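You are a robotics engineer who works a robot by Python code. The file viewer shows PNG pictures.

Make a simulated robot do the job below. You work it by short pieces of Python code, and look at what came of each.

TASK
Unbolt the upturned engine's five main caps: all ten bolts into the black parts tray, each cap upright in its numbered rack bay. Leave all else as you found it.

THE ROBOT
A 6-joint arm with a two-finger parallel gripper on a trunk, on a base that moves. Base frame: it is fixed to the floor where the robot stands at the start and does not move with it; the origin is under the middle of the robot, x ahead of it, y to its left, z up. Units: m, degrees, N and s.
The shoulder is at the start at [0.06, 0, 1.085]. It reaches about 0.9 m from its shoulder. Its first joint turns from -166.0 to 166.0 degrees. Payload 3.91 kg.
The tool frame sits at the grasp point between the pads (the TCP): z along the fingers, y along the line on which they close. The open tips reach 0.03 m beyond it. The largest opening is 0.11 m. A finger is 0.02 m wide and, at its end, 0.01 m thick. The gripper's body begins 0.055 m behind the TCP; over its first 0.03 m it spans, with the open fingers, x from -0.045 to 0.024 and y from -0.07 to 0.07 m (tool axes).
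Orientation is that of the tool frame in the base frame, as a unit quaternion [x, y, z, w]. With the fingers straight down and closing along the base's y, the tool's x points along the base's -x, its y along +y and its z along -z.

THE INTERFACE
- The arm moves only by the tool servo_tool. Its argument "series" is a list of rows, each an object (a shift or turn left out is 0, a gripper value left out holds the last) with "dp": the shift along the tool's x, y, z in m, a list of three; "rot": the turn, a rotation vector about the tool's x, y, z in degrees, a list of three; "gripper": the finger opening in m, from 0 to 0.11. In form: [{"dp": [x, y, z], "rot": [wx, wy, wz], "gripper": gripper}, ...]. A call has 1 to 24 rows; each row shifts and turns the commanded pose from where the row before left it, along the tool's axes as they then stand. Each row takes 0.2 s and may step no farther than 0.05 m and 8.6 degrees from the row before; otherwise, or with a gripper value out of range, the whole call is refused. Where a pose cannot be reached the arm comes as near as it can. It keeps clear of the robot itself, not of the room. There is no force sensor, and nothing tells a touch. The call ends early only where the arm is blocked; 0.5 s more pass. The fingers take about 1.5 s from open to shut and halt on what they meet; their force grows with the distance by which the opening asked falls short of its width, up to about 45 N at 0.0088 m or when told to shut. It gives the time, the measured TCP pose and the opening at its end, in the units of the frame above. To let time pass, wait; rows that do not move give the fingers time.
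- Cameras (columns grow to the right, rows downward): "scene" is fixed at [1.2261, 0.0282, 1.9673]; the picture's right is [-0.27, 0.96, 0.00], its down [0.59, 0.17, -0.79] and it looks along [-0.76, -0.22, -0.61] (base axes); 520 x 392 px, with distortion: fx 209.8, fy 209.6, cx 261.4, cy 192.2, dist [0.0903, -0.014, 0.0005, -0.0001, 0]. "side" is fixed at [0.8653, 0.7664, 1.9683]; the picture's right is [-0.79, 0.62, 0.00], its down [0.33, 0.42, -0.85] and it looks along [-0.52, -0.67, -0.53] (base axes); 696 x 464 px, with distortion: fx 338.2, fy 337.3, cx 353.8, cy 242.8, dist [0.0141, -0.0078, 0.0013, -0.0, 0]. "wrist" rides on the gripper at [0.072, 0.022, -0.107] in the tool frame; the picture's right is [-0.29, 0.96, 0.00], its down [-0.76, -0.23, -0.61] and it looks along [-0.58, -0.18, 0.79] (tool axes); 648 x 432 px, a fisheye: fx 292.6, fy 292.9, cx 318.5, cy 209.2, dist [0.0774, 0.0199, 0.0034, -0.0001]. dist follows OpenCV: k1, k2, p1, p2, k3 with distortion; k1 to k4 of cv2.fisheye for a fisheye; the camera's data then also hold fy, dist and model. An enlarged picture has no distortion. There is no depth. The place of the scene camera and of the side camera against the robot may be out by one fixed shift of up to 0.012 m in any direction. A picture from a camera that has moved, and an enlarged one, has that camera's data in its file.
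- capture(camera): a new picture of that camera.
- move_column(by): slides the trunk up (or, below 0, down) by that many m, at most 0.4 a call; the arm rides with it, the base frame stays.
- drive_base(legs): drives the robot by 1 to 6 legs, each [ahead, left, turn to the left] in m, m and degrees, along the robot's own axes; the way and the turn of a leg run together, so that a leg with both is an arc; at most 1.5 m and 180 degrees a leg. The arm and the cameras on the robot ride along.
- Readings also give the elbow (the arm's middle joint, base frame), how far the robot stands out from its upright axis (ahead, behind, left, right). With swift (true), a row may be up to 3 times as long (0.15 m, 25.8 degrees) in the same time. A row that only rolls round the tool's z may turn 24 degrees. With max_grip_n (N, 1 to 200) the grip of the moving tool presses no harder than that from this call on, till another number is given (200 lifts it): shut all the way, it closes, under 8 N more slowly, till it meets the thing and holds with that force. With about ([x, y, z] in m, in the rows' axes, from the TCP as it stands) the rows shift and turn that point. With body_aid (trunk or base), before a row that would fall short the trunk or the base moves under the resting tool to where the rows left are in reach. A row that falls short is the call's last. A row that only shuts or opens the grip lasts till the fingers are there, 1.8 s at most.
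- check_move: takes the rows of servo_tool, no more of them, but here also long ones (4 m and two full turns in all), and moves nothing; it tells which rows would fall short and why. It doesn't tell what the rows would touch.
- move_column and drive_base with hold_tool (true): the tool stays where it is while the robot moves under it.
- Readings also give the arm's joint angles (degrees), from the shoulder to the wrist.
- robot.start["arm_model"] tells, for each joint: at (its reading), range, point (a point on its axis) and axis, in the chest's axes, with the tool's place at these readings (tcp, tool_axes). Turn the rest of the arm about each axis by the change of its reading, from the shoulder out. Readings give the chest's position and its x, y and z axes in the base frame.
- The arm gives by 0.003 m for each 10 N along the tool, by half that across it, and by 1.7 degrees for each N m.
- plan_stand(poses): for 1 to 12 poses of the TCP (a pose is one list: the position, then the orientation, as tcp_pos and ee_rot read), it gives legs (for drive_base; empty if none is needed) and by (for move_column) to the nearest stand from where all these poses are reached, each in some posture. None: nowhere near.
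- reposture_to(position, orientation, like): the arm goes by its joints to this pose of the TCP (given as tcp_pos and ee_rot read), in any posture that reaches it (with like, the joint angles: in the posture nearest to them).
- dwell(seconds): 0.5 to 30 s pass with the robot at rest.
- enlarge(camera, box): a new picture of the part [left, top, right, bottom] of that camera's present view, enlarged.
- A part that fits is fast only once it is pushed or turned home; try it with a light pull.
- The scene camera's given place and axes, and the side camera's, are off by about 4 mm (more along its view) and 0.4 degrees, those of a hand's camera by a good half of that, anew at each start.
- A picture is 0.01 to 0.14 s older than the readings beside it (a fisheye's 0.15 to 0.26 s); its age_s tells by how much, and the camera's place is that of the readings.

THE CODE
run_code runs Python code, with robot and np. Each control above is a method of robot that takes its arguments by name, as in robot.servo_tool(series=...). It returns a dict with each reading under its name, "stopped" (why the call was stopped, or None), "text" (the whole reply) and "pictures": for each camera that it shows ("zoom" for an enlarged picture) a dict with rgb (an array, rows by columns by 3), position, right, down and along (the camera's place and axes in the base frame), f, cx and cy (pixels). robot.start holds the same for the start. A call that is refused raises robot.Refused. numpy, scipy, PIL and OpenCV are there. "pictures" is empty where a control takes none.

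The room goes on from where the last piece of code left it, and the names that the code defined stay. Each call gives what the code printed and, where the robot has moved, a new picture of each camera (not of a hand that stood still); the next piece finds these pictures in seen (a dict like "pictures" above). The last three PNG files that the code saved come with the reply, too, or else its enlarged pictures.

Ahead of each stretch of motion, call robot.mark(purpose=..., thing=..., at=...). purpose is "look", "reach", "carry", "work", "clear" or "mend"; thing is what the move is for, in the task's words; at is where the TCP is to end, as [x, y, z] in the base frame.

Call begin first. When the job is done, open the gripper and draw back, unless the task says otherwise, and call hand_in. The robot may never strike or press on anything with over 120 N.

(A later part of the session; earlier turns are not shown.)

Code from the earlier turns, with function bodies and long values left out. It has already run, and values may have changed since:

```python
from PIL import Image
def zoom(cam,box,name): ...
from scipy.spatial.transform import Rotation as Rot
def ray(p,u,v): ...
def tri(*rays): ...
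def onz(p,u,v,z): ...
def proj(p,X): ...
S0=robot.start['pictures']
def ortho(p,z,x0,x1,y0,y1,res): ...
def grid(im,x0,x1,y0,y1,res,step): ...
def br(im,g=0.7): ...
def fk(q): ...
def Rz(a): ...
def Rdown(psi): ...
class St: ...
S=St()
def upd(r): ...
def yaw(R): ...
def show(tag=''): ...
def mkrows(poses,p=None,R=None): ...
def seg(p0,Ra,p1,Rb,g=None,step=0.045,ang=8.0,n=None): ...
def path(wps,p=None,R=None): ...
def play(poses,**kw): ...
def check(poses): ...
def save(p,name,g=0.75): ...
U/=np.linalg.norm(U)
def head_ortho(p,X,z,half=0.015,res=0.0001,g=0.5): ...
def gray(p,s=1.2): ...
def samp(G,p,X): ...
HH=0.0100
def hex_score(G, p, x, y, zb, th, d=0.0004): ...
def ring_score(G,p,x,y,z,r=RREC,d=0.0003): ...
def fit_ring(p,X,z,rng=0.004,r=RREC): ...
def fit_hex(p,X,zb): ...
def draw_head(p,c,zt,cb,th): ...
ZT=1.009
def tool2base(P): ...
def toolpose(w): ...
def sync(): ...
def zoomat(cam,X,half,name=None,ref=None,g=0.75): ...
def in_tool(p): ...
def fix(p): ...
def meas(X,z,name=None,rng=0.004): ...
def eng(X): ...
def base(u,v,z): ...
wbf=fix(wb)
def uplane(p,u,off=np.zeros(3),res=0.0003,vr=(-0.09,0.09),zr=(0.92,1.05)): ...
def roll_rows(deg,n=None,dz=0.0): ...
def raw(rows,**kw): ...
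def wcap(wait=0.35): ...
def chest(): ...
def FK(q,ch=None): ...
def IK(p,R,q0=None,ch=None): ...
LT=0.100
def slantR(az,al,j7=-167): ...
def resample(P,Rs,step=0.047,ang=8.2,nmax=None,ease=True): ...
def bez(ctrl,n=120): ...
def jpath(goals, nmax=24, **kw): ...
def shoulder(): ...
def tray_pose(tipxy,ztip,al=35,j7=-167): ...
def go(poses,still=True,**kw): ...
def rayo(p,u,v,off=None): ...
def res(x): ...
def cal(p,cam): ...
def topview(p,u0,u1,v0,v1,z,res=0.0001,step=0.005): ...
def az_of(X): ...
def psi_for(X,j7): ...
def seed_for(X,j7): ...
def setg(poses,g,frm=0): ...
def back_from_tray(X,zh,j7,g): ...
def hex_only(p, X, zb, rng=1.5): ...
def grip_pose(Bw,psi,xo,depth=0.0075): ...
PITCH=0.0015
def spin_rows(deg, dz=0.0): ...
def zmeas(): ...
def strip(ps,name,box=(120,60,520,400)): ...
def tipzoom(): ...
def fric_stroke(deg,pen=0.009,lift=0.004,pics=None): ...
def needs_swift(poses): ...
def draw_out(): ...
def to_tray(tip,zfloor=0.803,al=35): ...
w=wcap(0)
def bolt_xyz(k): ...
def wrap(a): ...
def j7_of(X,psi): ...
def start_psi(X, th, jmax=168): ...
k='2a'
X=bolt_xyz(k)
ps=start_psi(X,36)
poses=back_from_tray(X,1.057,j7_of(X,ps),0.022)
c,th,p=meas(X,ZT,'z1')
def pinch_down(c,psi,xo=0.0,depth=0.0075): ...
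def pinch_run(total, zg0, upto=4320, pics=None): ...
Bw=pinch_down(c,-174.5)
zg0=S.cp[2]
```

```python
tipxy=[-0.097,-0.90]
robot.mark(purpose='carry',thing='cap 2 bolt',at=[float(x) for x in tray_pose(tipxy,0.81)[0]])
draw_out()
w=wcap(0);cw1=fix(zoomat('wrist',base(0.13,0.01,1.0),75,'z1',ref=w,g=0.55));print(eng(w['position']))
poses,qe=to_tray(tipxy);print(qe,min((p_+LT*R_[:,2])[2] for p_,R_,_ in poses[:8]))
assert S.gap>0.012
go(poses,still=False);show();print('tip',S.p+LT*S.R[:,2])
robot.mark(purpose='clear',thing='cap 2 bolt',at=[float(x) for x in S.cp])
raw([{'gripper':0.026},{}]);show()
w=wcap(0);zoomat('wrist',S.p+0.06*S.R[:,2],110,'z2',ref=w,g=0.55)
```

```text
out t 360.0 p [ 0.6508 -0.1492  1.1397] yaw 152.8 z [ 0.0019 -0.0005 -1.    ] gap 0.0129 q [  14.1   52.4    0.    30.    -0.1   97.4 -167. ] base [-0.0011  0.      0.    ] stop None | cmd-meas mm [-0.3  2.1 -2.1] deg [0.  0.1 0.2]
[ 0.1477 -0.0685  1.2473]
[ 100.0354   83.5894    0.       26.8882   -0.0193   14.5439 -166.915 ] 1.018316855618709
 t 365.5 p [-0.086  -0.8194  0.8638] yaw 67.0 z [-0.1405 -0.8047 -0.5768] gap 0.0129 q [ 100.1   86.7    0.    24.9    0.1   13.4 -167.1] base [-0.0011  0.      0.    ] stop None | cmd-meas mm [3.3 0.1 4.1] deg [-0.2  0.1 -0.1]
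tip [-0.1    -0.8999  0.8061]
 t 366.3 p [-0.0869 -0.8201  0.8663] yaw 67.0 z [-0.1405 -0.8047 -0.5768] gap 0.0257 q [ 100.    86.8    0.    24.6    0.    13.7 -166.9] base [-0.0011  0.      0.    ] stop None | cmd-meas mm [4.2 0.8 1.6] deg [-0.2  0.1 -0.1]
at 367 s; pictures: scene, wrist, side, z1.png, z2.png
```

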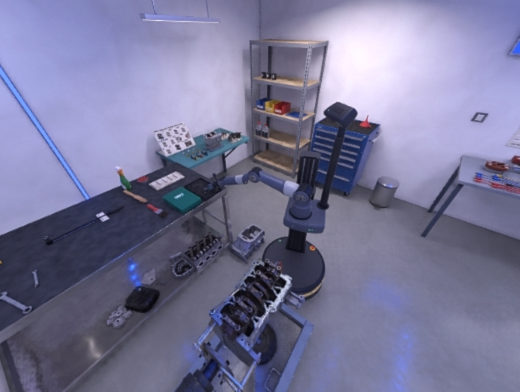

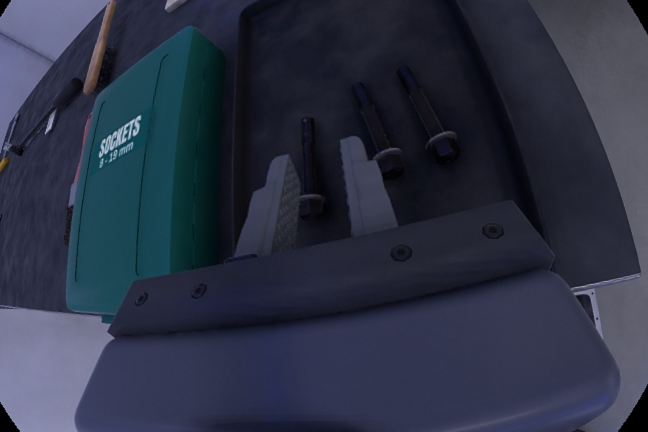

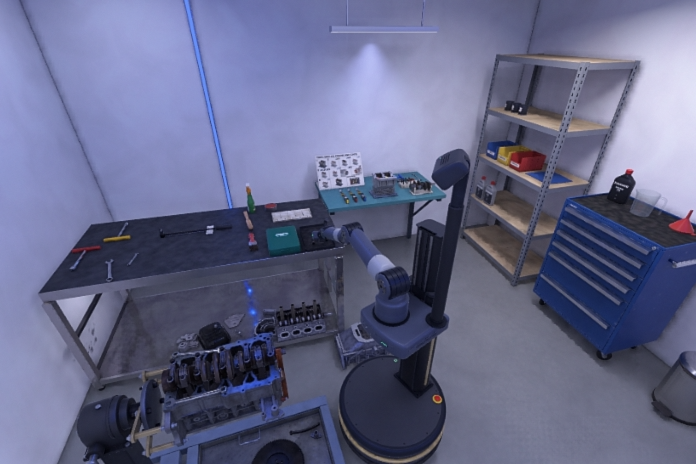

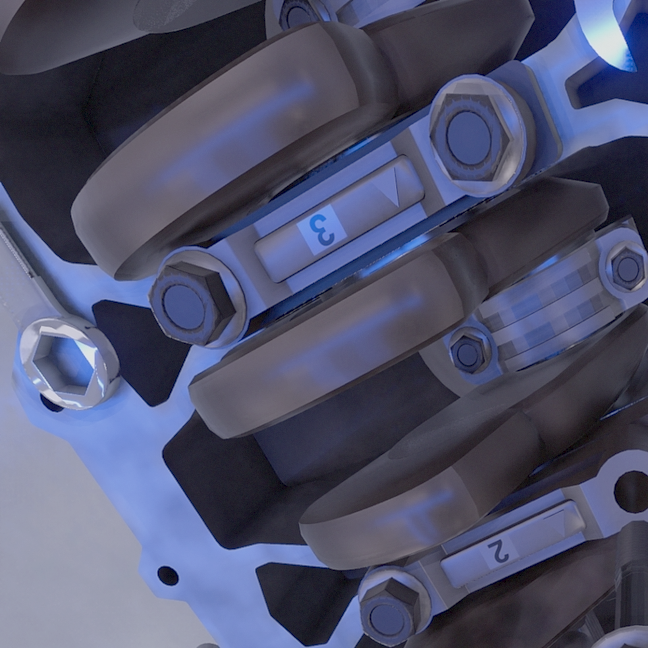

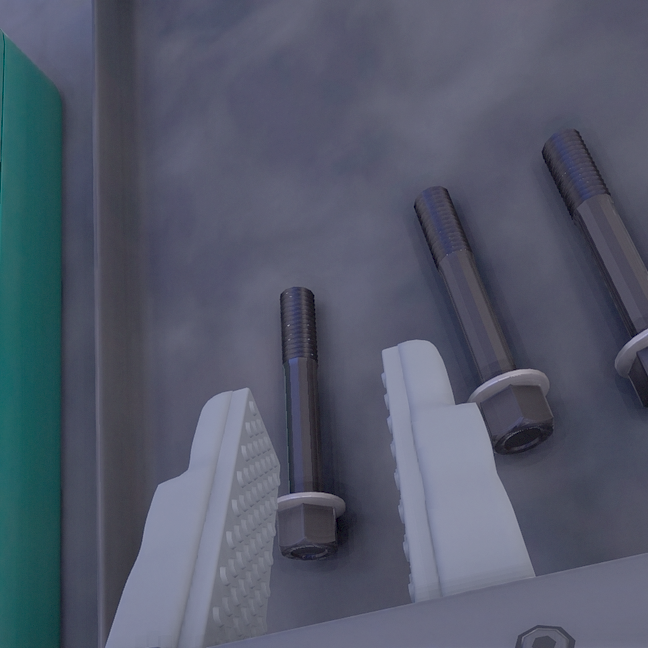

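```python
Image.fromarray(np.hstack([topview(cw1,0.07,0.20,-0.055,0.06,1.010,res=0.00014)])).save('o1.png')
Image.fromarray(np.hstack([uplane(wbf,0.0935),uplane(wbf,0.1745)])).save('o2.png')
for k in ('3a','3b','2b'):
    c,r,sc=fit_ring(cw1,bolt_xyz(k),ZT,0.004);cb,th,s2=fit_hex(cw1,c,ZT-HH);print(k,eng(c),r,sc,th,s2)
```

```text
3a [ 0.159  -0.0357  1.009 ] 0.004098502453751826 0.9591601270322122 16.012922652451827 0.5781204609880323
3b [0.1594 0.0368 1.009 ] 0.004091153256518067 0.8749840876717409 59.66524580754478 0.8525385872103648
2b [0.0786 0.0368 1.009 ] 0.004300274564827536 0.5121125430786639 43.15506875119442 0.7097996383458143
at 367 s; pictures: o1.png, o2.png
```

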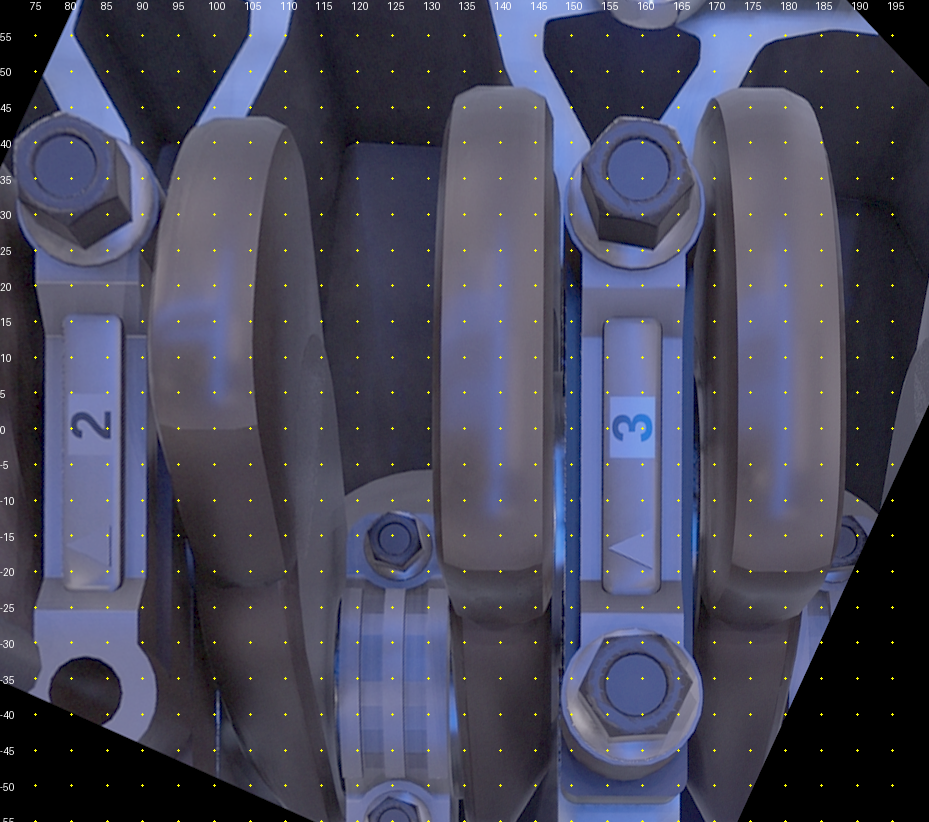

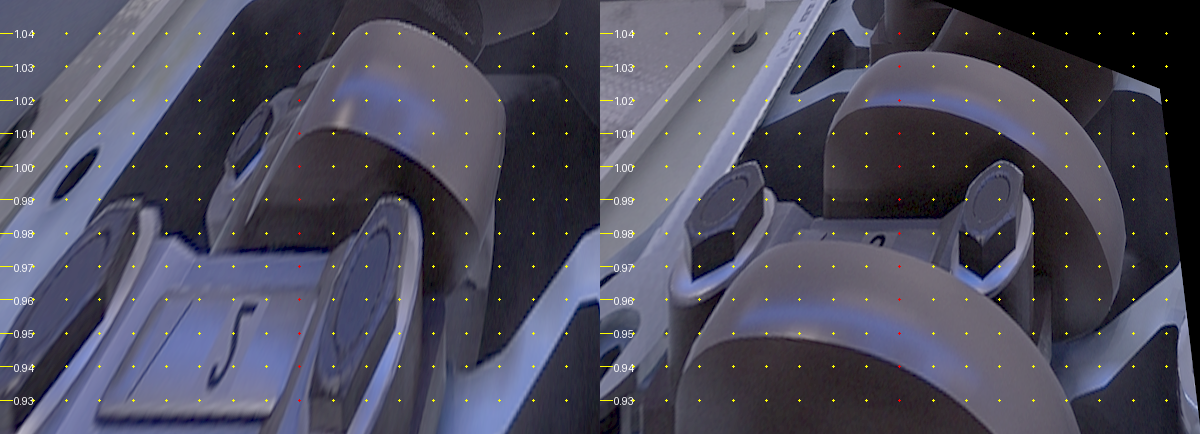

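```python
k='2b';X=bolt_xyz(k)-0.001*U
robot.mark(purpose='reach',thing='cap 2 bolt',at=[float(X[0]),float(X[1]),1.032])
poses=back_from_tray(X,1.06,j7_of(X,-47),0.019)
go(poses);show()
c,th,p=meas(X,ZT,'z1');show();print(eng(c))
```

```text
t 371.9 p [ 0.6755 -0.0788  1.0583] yaw -46.9 z [ 0.  0. -1.] gap 0.0187 q [ 7.3 56.   0.  37.2 -0.1 86.6 39.7] base [-0.0011  0.      0.    ] stop None | cmd-meas mm [-0.2  0.   1.7] deg [-0.   0.  -0.1]
bolt [ 0.6736 -0.0799  1.009 ] r 0.00443 sc 0.87 hexoff [ 0.14 -0.06] th 40.4 sc 0.76 in tool mm [ 1.32 -2.16 48.47]
 t 371.9 p [ 0.676  -0.0793  1.0575] yaw -47.0 z [ 0.0009 -0.0029 -1.    ] gap 0.0187 q [ 7.3 56.   0.  37.2 -0.1 86.6 39.7] base [-0.0011  0.      0.    ] stop None | cmd-meas mm [-0.8  0.5  2.5] deg [ 0.2  0.1 -0. ]
[0.0788 0.0354 1.009 ]
at 372 s; pictures: scene, wrist, side, z1.png
```

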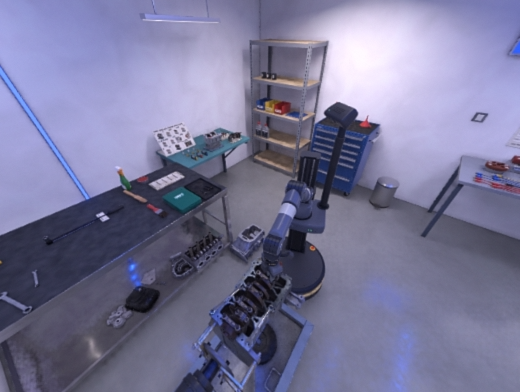

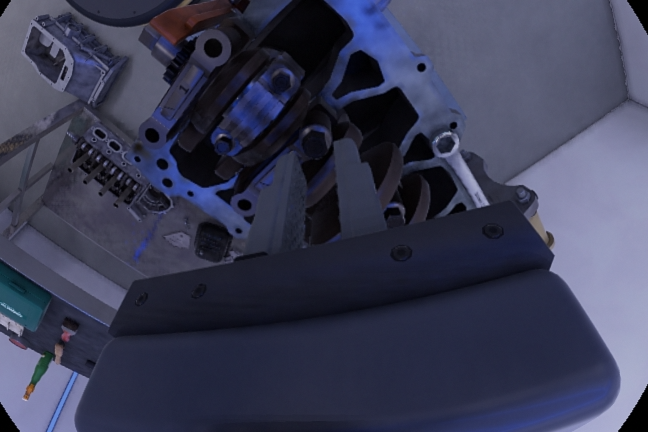

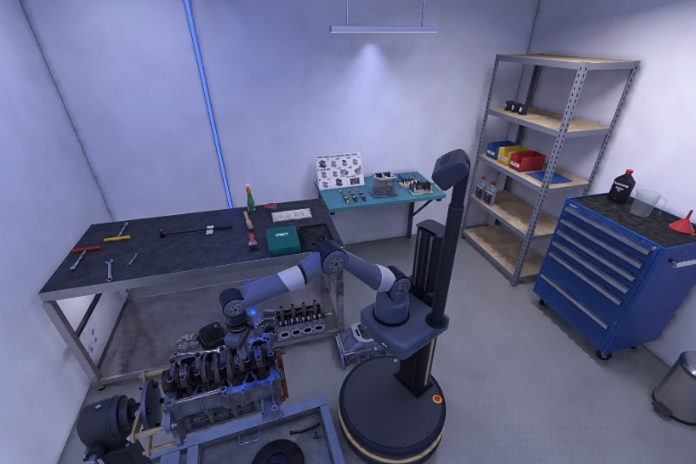

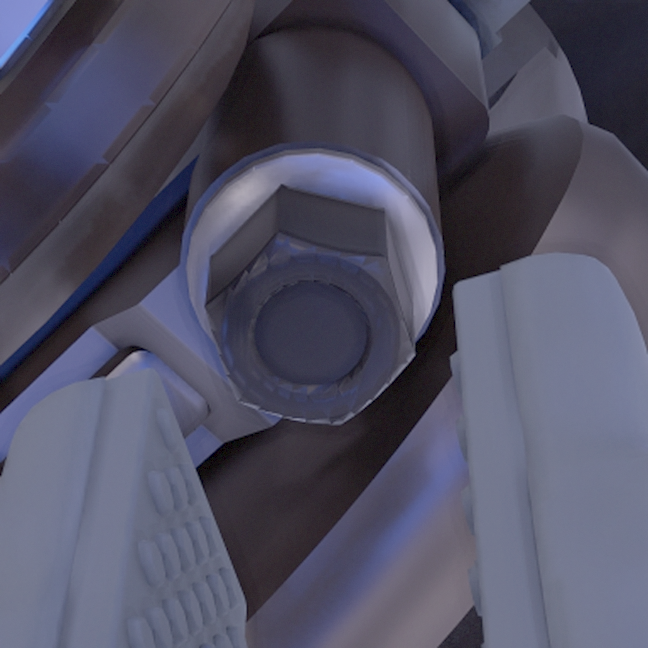

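```python
Bw=pinch_down(c,-48,0.0,0.007);show()
robot.mark(purpose='work',thing='cap 2 bolt',at=[float(x) for x in S.cp])
raw([{'gripper':0.0}]);show()
raw(roll_rows(36,n=5)+[{}]);show()
c2,th,p=meas(c,ZT,'z1');show()
```

```text
BLOCKED t 373.0 p [ 0.6745 -0.0806  1.0413] yaw -47.9 z [ 0.0057 -0.0069 -1.    ] gap 0.0184 q [ 7.4 56.1  0.  40.1 -0.3 83.3 40.6] base [-0.001  0.     0.   ] stop None | cmd-meas mm [-1.7  1.3 -6.8] deg [ 0.4  0.3 -0.1]
Traceback (most recent call last):
  File "code63", line 1, in <module>
    Bw=pinch_down(c,-48,0.0,0.007);show()
  File "code59", line 7, in pinch_down
    if lag<-0.003: show('BLOCKED');raise RuntimeError('blocked on the way down')
                                   ^^^^^^^^^^^^^^^^^^^^^^^^^^^^^^^^^^^^^^^^^^^^^
RuntimeError: blocked on the way down
at 373 s; pictures: scene, wrist, side
```

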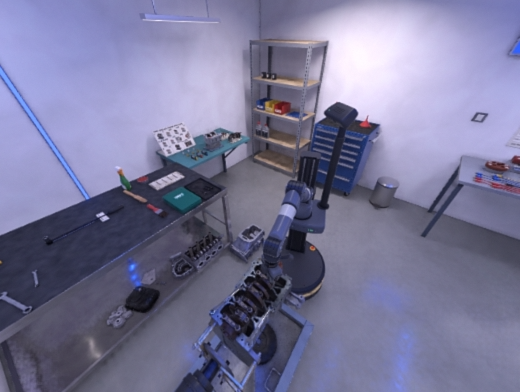

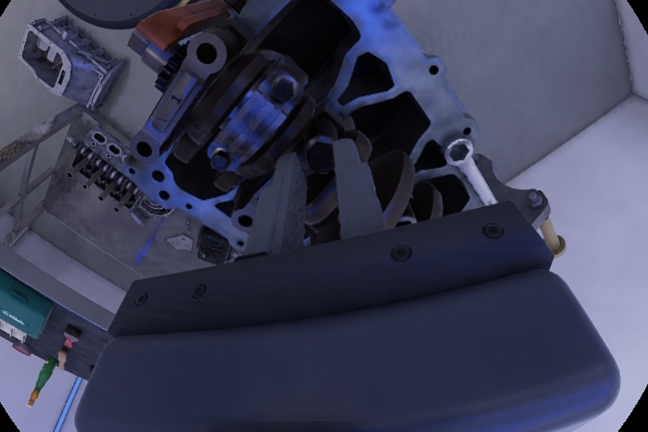

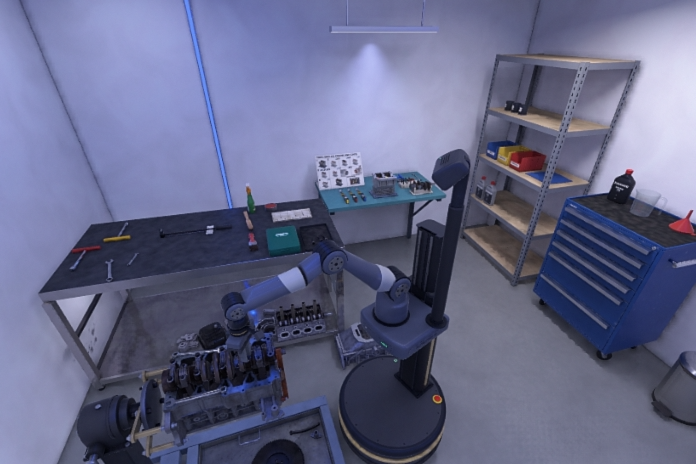

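```python
c2,th,p=meas(c,ZT,'z1');show()
_=zoomat('side',c,15,'z2',ref=cal(S0['side'],'side'),g=0.6)
_=zoomat('scene',c,15,'z3',ref=cal(S0['scene'],'scene'),g=0.6)
```

```text
bolt [ 0.6746 -0.0796  1.009 ] r 0.00430 sc 0.82 hexoff [-0.58 -0.51] th 39.8 sc 0.71 in tool mm [ 0.45  1.28 31.54]
 t 373.0 p [ 0.6738 -0.0806  1.0405] yaw -48.0 z [ 0.0052 -0.0063 -1.    ] gap 0.0184 q [ 7.4 56.1  0.  40.1 -0.3 83.3 40.6] base [-0.001  0.     0.   ] stop None | cmd-meas mm [-1.   1.3 -6. ] deg [ 0.4  0.3 -0. ]
at 373 s; pictures: z1.png, z2.png, z3.png
```

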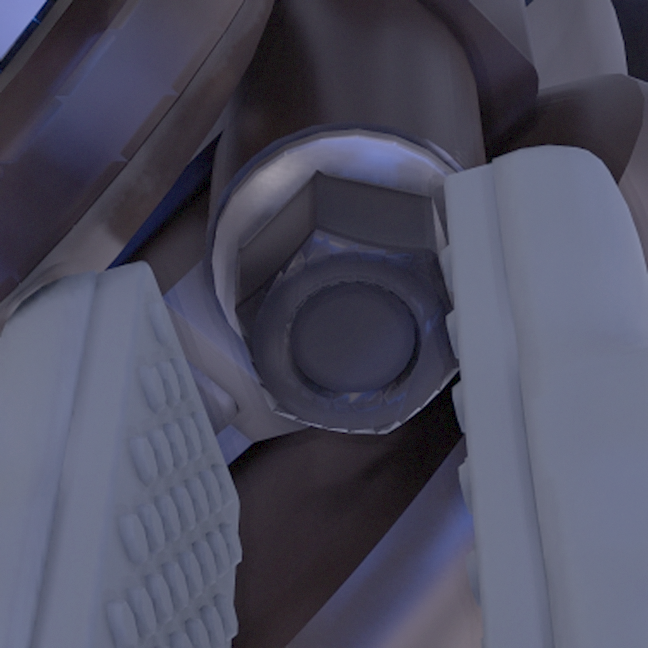

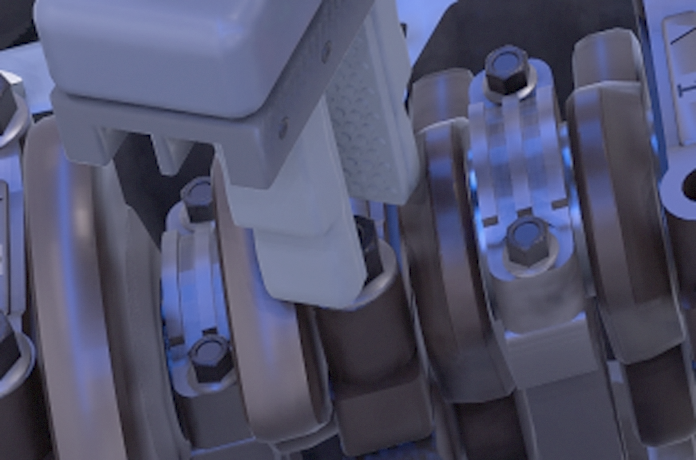

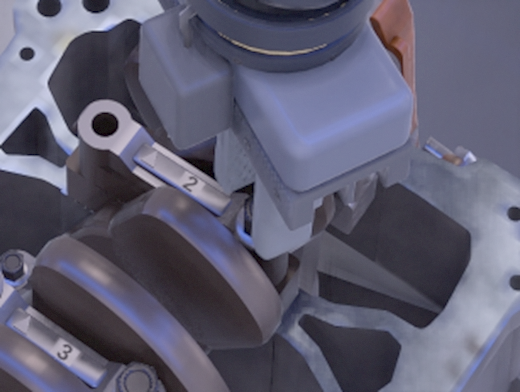

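```python
robot.mark(purpose='mend',thing='cap 2 bolt',at=[0.6746,-0.0796,1.033])
Bw2=Bw+S.cR@np.array([0.0002,0.0008,0])
pg,Rg=grip_pose(Bw2,-33,0.0,0.0065)
go([(S.cp+[0,0,0.009],S.cR,None),(pg+[0,0,0.012],Rdown(-40.5),None),(pg+[0,0,0.011],Rg,None)]);show()
c2,th,p=meas(c,ZT,'z1')
t=S.R.T@(c2-S.p)
Bw=S.cp+S.cR@t;print(Bw-Bw2)
pg,Rg=grip_pose(Bw,-33,0.0,0.0065)
go(seg(S.cp,S.cR,pg,Rg,n=3));show()
c2,th,p=meas(c,ZT,'z2')
```

```text
t 374.0 p [ 0.6499 -0.1473  1.0434] yaw -32.9 z [ 0.0033 -0.0031 -1.    ] gap 0.0189 q [14.  54.1  0.  43.3  0.  82.3 18.9] base [-0.0012  0.      0.    ] stop None | cmd-meas mm [1.1 0.9 0.9] deg [ 0.2  0.2 -0.1]
bolt [ 0.6727 -0.0788  1.009 ] r 0.00435 sc 0.85 hexoff [ 0.19 -0.34] th 43.5 sc 0.80 in tool mm [18.79 70.18 34.83]
[ 0.0225  0.0691 -0.0003]
 t 374.9 p [ 0.6659 -0.1     1.0372] yaw -34.0 z [-0.0069 -0.0293 -0.9995] gap 0.0143 q [ 8.  56.3  0.  40.5 -2.  83.4 25.9] base [-0.0027 -0.0031 -0.2   ] stop None | cmd-meas mm [ 7.6 22.7 -4.3] deg [ 1.7 -0.4  1. ]
bolt [ 0.6756 -0.078   1.009 ] r 0.00423 sc 0.81 hexoff [-0.62 -0.13] th 43.1 sc 0.79 in tool mm [ 5.02 24.23 28.22]
at 375 s; pictures: scene, wrist, side, z1.png, z2.png
```

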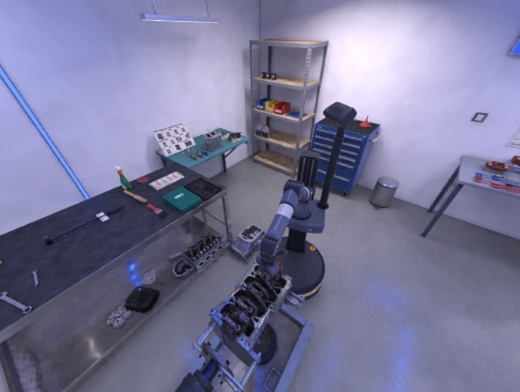

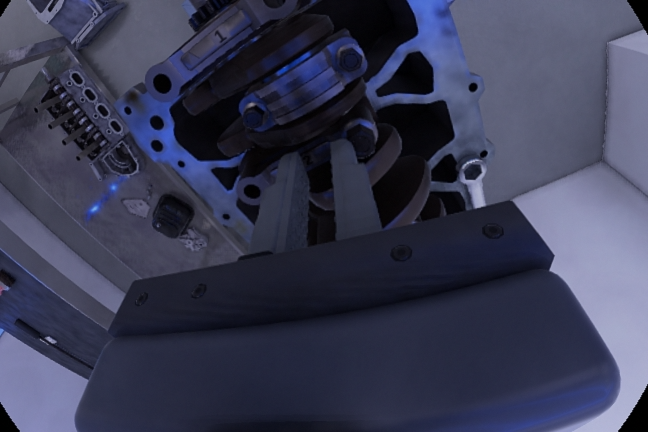

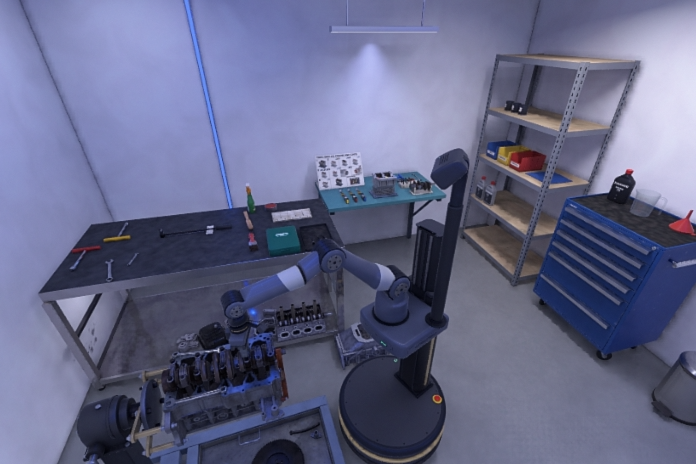

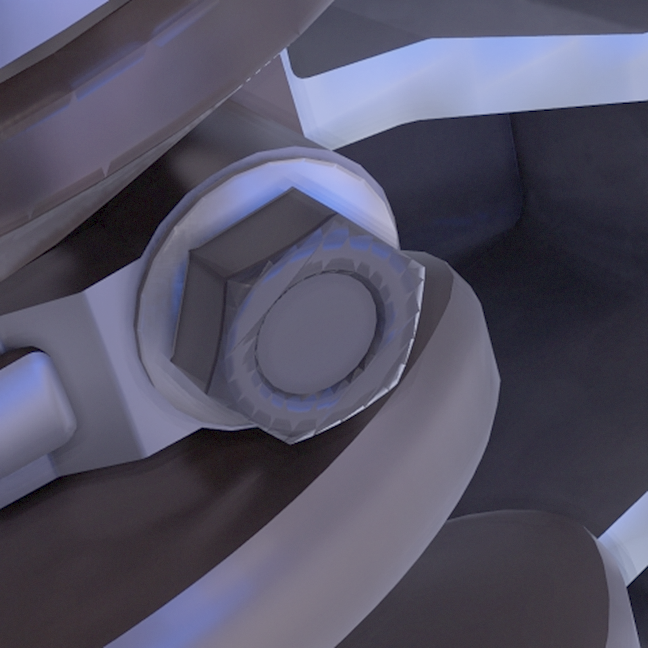

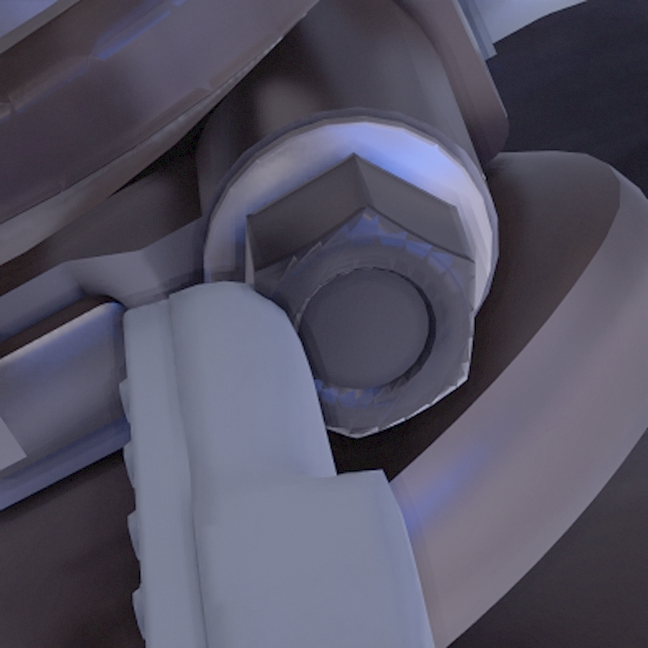

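```python
robot.mark(purpose='mend',thing='cap 2 bolt',at=[0.6746,-0.0796,1.055])
pb_=np.array([0.664,-0.104,1.0385])
go([(pb_,S.cR,None),(pb_+[0,0,0.016],S.cR,None)]);show()
print(S.r['text'])
c2,th,p=meas(c,ZT,'z1');print(eng(c2))
```

```text
t 376.0 p [ 0.6635 -0.1021  1.0537] yaw -33.0 z [ 0.0027 -0.005  -1.    ] gap 0.0189 q [ 9.6 54.5  0.  40.8 -0.2 84.4 23.5] base [-0.0021  0.0032 -0.1   ] stop None | cmd-meas mm [ 0.5 -1.9  0.8] deg [ 0.3  0.2 -0. ]
time: 376.0
tcp_pos: [0.6635, -0.1021, 1.0537]
ee_rot: [0.284, 0.959, -0.002, 0.002]
finger_gap: 0.0189
joint angles: [9.6, 54.5, 0.0, 40.8, -0.2, 84.4, 23.5]
elbow: [0.3334, -0.0452, 1.3203]
joints allow a turn about the tool's z of: [140.0, -190.0]
trunk travel left (down, up): [-0.525, 0.065]
robot x, y, heading: [-0.0021, 0.0032, -0.1]
stands out: [0.715, 0.296, 0.296, 0.296]
chest position: [0.0012, -0.0003, 1.0855]
chest axes: [[1.0, 0.0006, -0.0012], [-0.0006, 1.0, -0.0001], [0.0012, 0.0001, 1.0]]
bolt [ 0.6725 -0.08    1.009 ] r 0.00424 sc 0.74 hexoff [ 0.05 -0.52] th 43.3 sc 0.81 in tool mm [ 4.1  23.82 43.72]
[0.0778 0.035  1.009 ]
at 376 s; pictures: scene, wrist, side, z1.png
```

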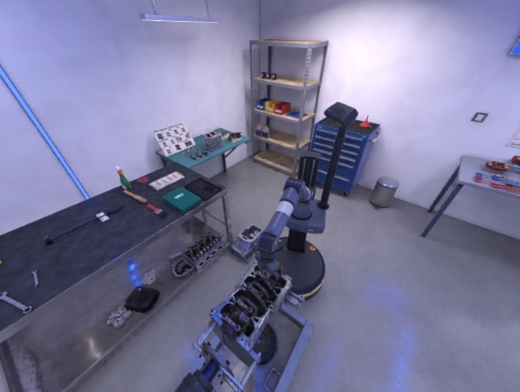

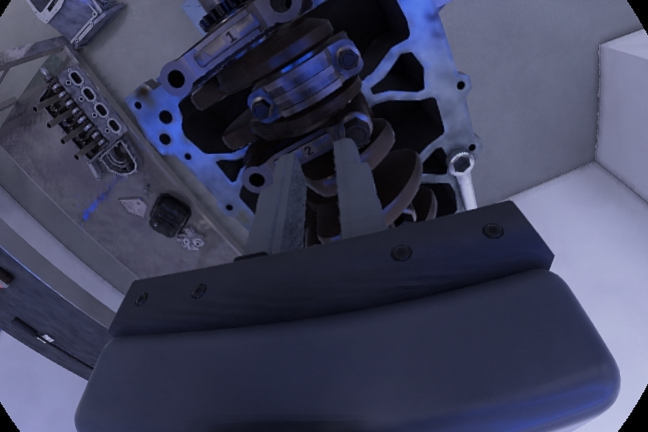

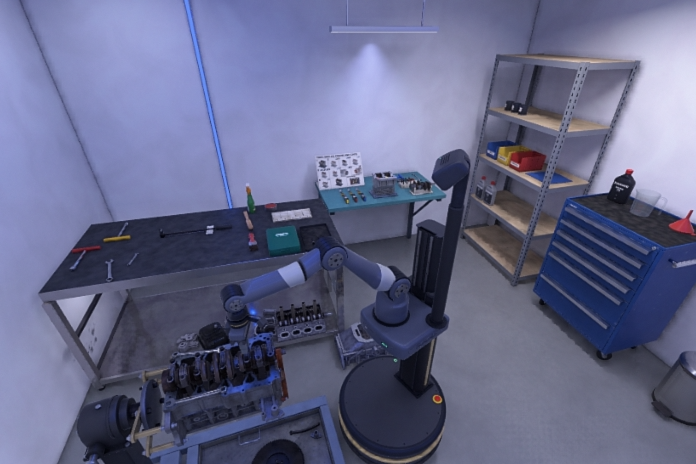

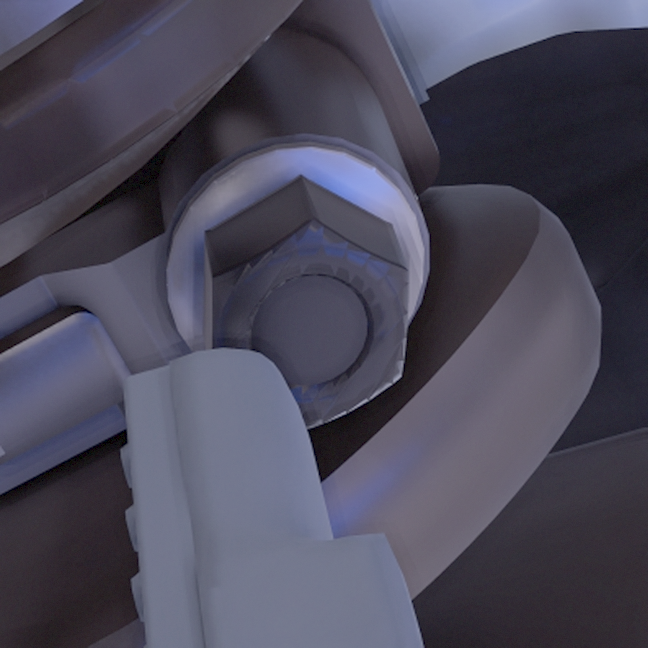

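```python
def pinch_down(c,psi,xo=0.0,depth=0.0075):
    t=S.R.T@(c-S.p);assert np.hypot(t[0],t[1])<0.008,t
    S.Bw=S.cp+S.cR@t
    pg,Rg=grip_pose(S.Bw,psi,xo,depth);hi=min(0.016,S.cp[2]-pg[2]-0.002);assert hi>0.008
    n=max(1,int(np.ceil(np.degrees(Rot.from_matrix(S.cR.T@Rg).magnitude())/20)))
    z_lag0=S.cp[2]-S.p[2]
    go(seg(S.cp,S.cR,pg+[0,0,hi],Rg,n=n)+seg(pg+[0,0,hi],Rg,pg,Rg,n=3),still=False)
    lag=S.cp[2]-zmeas()
    print('down: lag %.4f (was %.4f)'%(lag,z_lag0))
    return lag>-0.0025
robot.mark(purpose='reach',thing='cap 2 bolt',at=[0.6746,-0.0796,1.033])
t=S.R.T@(c2-S.p);pn=S.cp+S.cR@np.array([t[0],t[1],0.0]);pn[2]=1.052
go(seg(S.cp,S.cR,pn,Rdown(-33),n=2));show()
c,th,p=meas(bolt_xyz('2b')-0.002*U,ZT,'z1')
ok=pinch_down(c,-33,0.0,0.0065);show(ok)
c2,th,p=meas(c,ZT,'z2')
```

```text
t 377.0 p [ 0.6731 -0.0822  1.0506] yaw -33.1 z [ 0.0033 -0.0031 -1.    ] gap 0.0189 q [ 7.6 55.9  0.  38.7 -0.1 85.2 25.5] base [-0.0022  0.0028 -0.1   ] stop None | cmd-meas mm [0.4 0.4 1.4] deg [0.2 0.2 0.1]
bolt [ 0.6751 -0.0796  1.009 ] r 0.00422 sc 0.77 hexoff [0.21 0.13] th 42.6 sc 0.89 in tool mm [ 0.81  3.04 41.71]
down: lag 0.0008 (was 0.0013)
True t 378.1 p [ 0.6747 -0.08    1.0331] yaw -33.0 z [ 0.0038 -0.0029 -1.    ] gap 0.0189 q [ 7.4 56.6  0.  40.5 -0.1 82.6 25.7] base [-0.0022  0.0029 -0.1   ] stop None | cmd-meas mm [-0.2  1.2  0.7] deg [0.2 0.2 0. ]
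bolt [ 0.6741 -0.0784  1.009 ] r 0.00434 sc 0.86 hexoff [-0.16 -0.36] th 42.7 sc 0.81 in tool mm [ 1.46  1.   24.09]
at 378 s; pictures: scene, wrist, side, z1.png, z2.png
```

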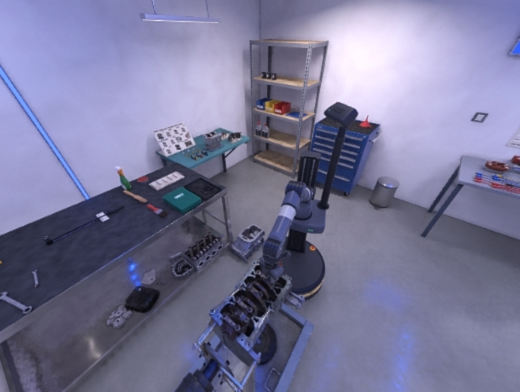

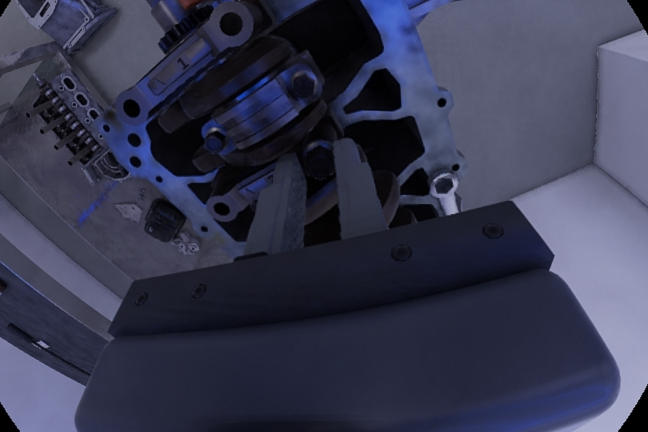

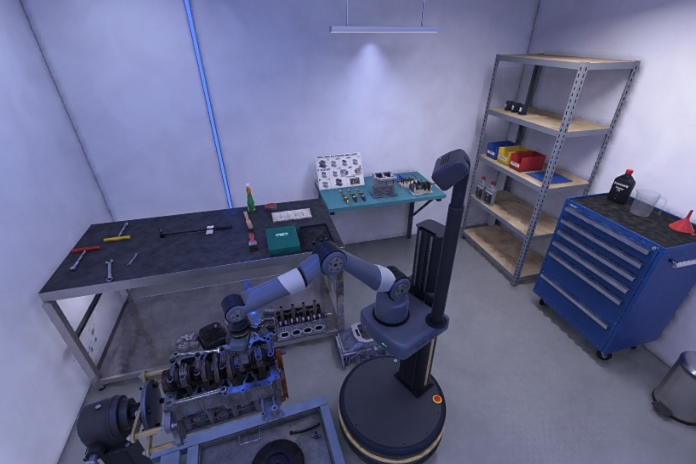

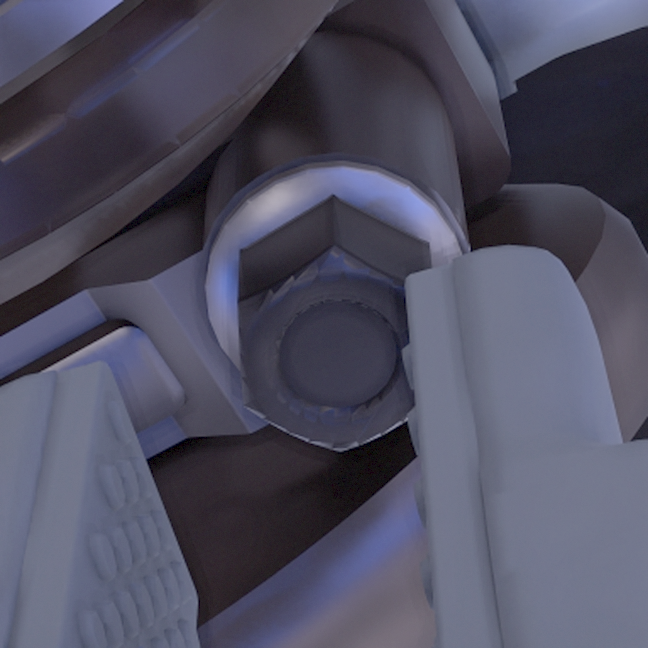

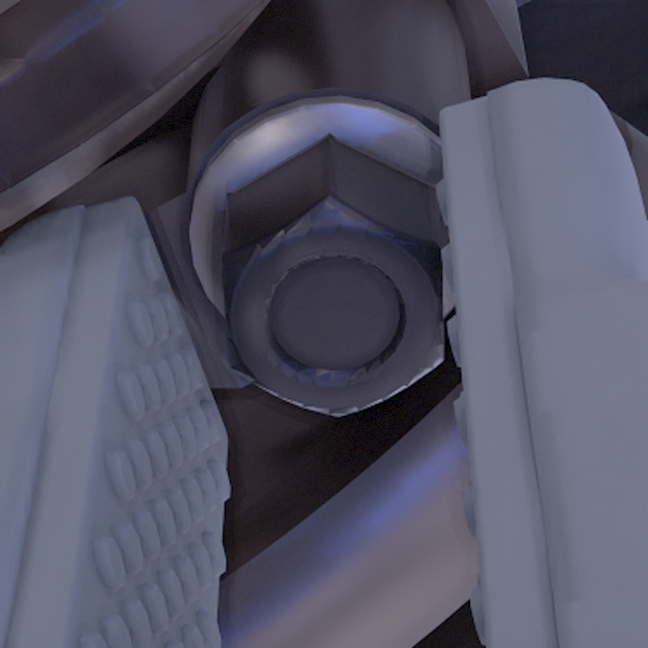

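```python
robot.mark(purpose='work',thing='cap 2 bolt',at=[float(x) for x in S.cp])
raw([{'dp':[0.001,0.0006,0]},{'gripper':0.0}]);show()
raw(roll_rows(24,n=4)+[{}]);show()
c2,th,p=meas(c,ZT,'z2');show()
Image.fromarray(head_ortho(p,c2,0.999)).save('o1.png')
```

```text
t 378.8 p [ 0.6743 -0.0792  1.0329] yaw -33.1 z [ 0.0027 -0.005  -1.    ] gap 0.0139 q [ 7.3 56.5  0.  40.5 -0.1 82.7 25.8] base [-0.0022  0.0029 -0.1   ] stop None | cmd-meas mm [-0.3  1.4  0.9] deg [0.3 0.2 0.1]
 t 380.0 p [ 0.6743 -0.0795  1.033 ] yaw -9.2 z [ 0.0018 -0.0022 -1.    ] gap 0.0129 q [ 7.4 56.6  0.  40.3 -0.1 82.9  1.8] base [-0.0022  0.0029 -0.1   ] stop None | cmd-meas mm [-0.3  1.7  0.8] deg [0.1 0.1 0.2]
bolt [ 0.6748 -0.0802  1.009 ] r 0.00441 sc 0.89 hexoff [-0.31 -0.05] th 12.0 sc 0.61 in tool mm [-0.12 -0.19 23.4 ]
 t 380.0 p [ 0.6747 -0.08    1.0324] yaw -9.1 z [ 0.0005 -0.0007 -1.    ] gap 0.0129 q [ 7.4 56.6  0.  40.3 -0.1 82.9  1.8] base [-0.0022  0.0029 -0.1   ] stop None | cmd-meas mm [-0.7  2.2  1.4] deg [0.  0.  0.1]
at 380 s; pictures: scene, wrist, side, z2.png, o1.png
```

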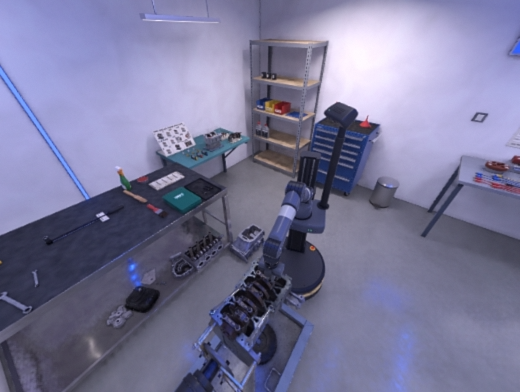

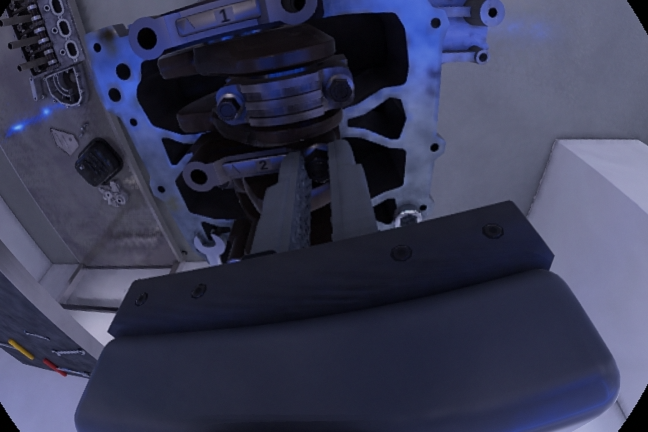

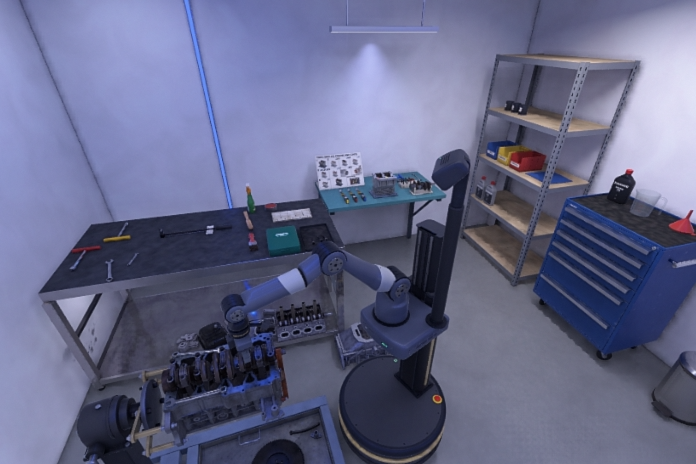

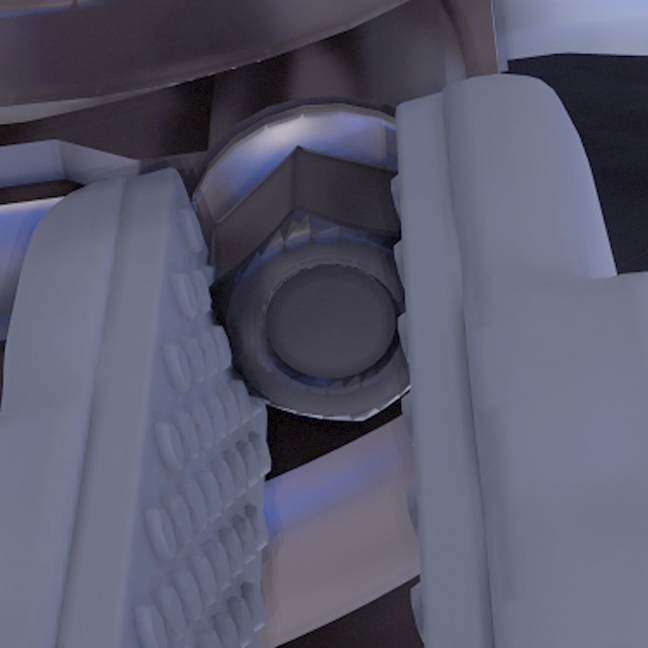

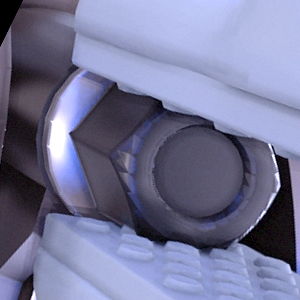

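```python
def to_friction(total,X,off=np.zeros(3),gap=0.005,pen=0.009,depth=0.0065,j7=165,open_=0.0175):
    # from a pinch: let go, lift over the head, narrow the fingers, wind the wrist back, press on the top
    zc=S.cp[2]+depth+0.0015+total/360*PITCH     # commanded z at first touch
    psi0=psi_for(X,j7);d=-((yaw(S.cR)-psi0)%360)
    up=zc+0.009-S.cp[2];dl=S.cR.T@off
    rows=[{'gripper':open_},{'dp':[0,0,-up]},{'dp':[float(dl[0]),float(dl[1]),0],'rot':[0,0,8],'gripper':gap}]+roll_rows(d+8)+[{'dp':[0,0,0.008]},{'dp':[0,0,0.001+pen]}]
    raw(rows);return zc
total=38;X=bolt_xyz('2b')
zc=to_friction(total,X);show();z0=zmeas()
pics=[tipzoom()]
raw(spin_rows(40,dz=0.0002)+[{}]);pics.append(tipzoom());show()
strip(pics,'o1')
```

```text
t 382.9 p [ 0.6731 -0.0788  1.0415] yaw -172.5 z [ 0.0082 -0.0035 -1.    ] gap 0.0056 q [  7.3  56.1   0.   40.2  -0.2  83.2 165.3] base [-0.0022  0.0029 -0.1   ] stop None | cmd-meas mm [ 0.9  1.  -8.6] deg [0.2 0.5 0.3]
 t 383.9 p [ 0.673  -0.0802  1.041 ] yaw -132.6 z [ 0.005  -0.0065 -1.    ] gap 0.0056 q [  7.3  56.    0.   40.3  -0.4  83.2 125.4] base [-0.0022  0.0029 -0.1   ] stop None | cmd-meas mm [ 1.   2.4 -7.9] deg [0.4 0.3 0.3]
at 384 s; pictures: scene, wrist, side, o1.png
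```

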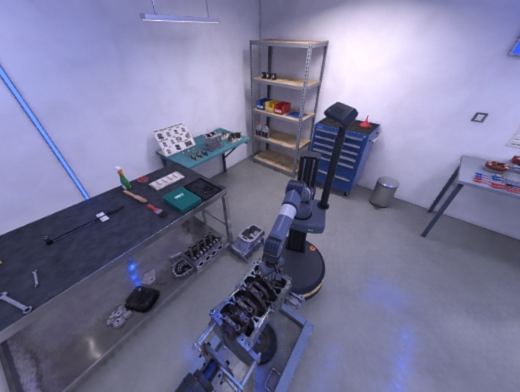

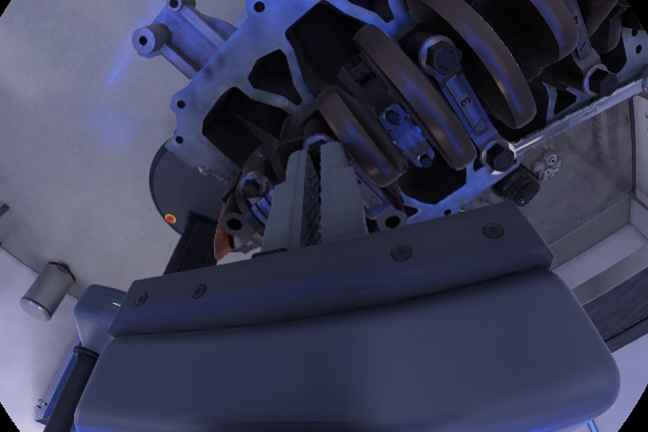

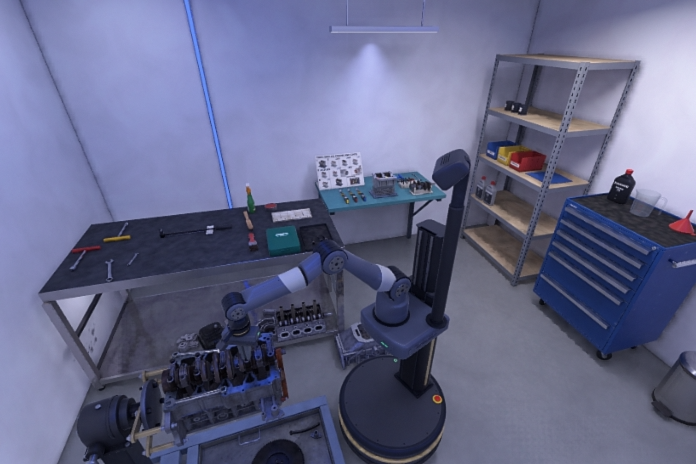

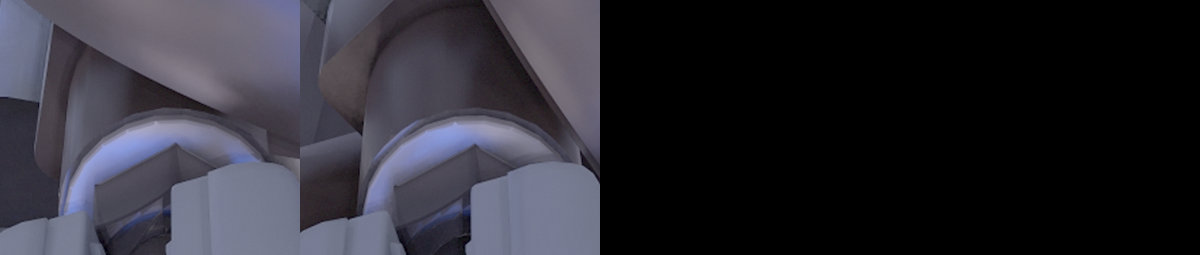

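```python
def friction_run(total,z00,nst,deg=337,pics=None):
    for k in range(nst):
        fric_stroke(deg,pics=pics);total+=deg;zm=zmeas();ex=z00+total/360*PITCH
        print(total,round(zm,4),round(ex,4),S.q[6])
        if abs(zm-ex)>0.0025: print('height off');return total,False
    return total,True
def to_pinch(total,X,pen=0.009):
    # lift off, open, wind back to the expected flats, measure
    raw([{'dp':[0,0,-(pen+0.005)]},{'dp':[0,0,-0.004],'rot':[0,0,8],'gripper':0.022}]+roll_rows(-(S.q[6]*-1+139-8))+[{}])
    return meas(X,ZT+total/360*PITCH,'z1')
d=S.q[6]+168.5;raw(spin_rows(d,dz=d/360*PITCH)+[{}]);total=78+d;print(total,zmeas())
pics=[]
total,ok=friction_run(total,1.041,11,pics=pics)
strip(pics[:4]+pics[-4:],'o1')
```

```text
371.9 1.0414429698418148
708.9 1.044 1.044 -168.6
1045.9 1.0456 1.0454 -168.4
1382.9 1.0474 1.0468 -168.5
1719.9 1.0481 1.0482 -168.4
2056.9 1.0492 1.0496 -168.7
2393.9 1.0508 1.051 -168.5
2730.9 1.0523 1.0524 -168.6
3067.9 1.0532 1.0538 -168.6
3404.9 1.0546 1.0552 -168.4
3741.9 1.0563 1.0566 -168.7
4078.9 1.0584 1.058 -168.8
at 468 s; pictures: scene, wrist, side, o1.png
```

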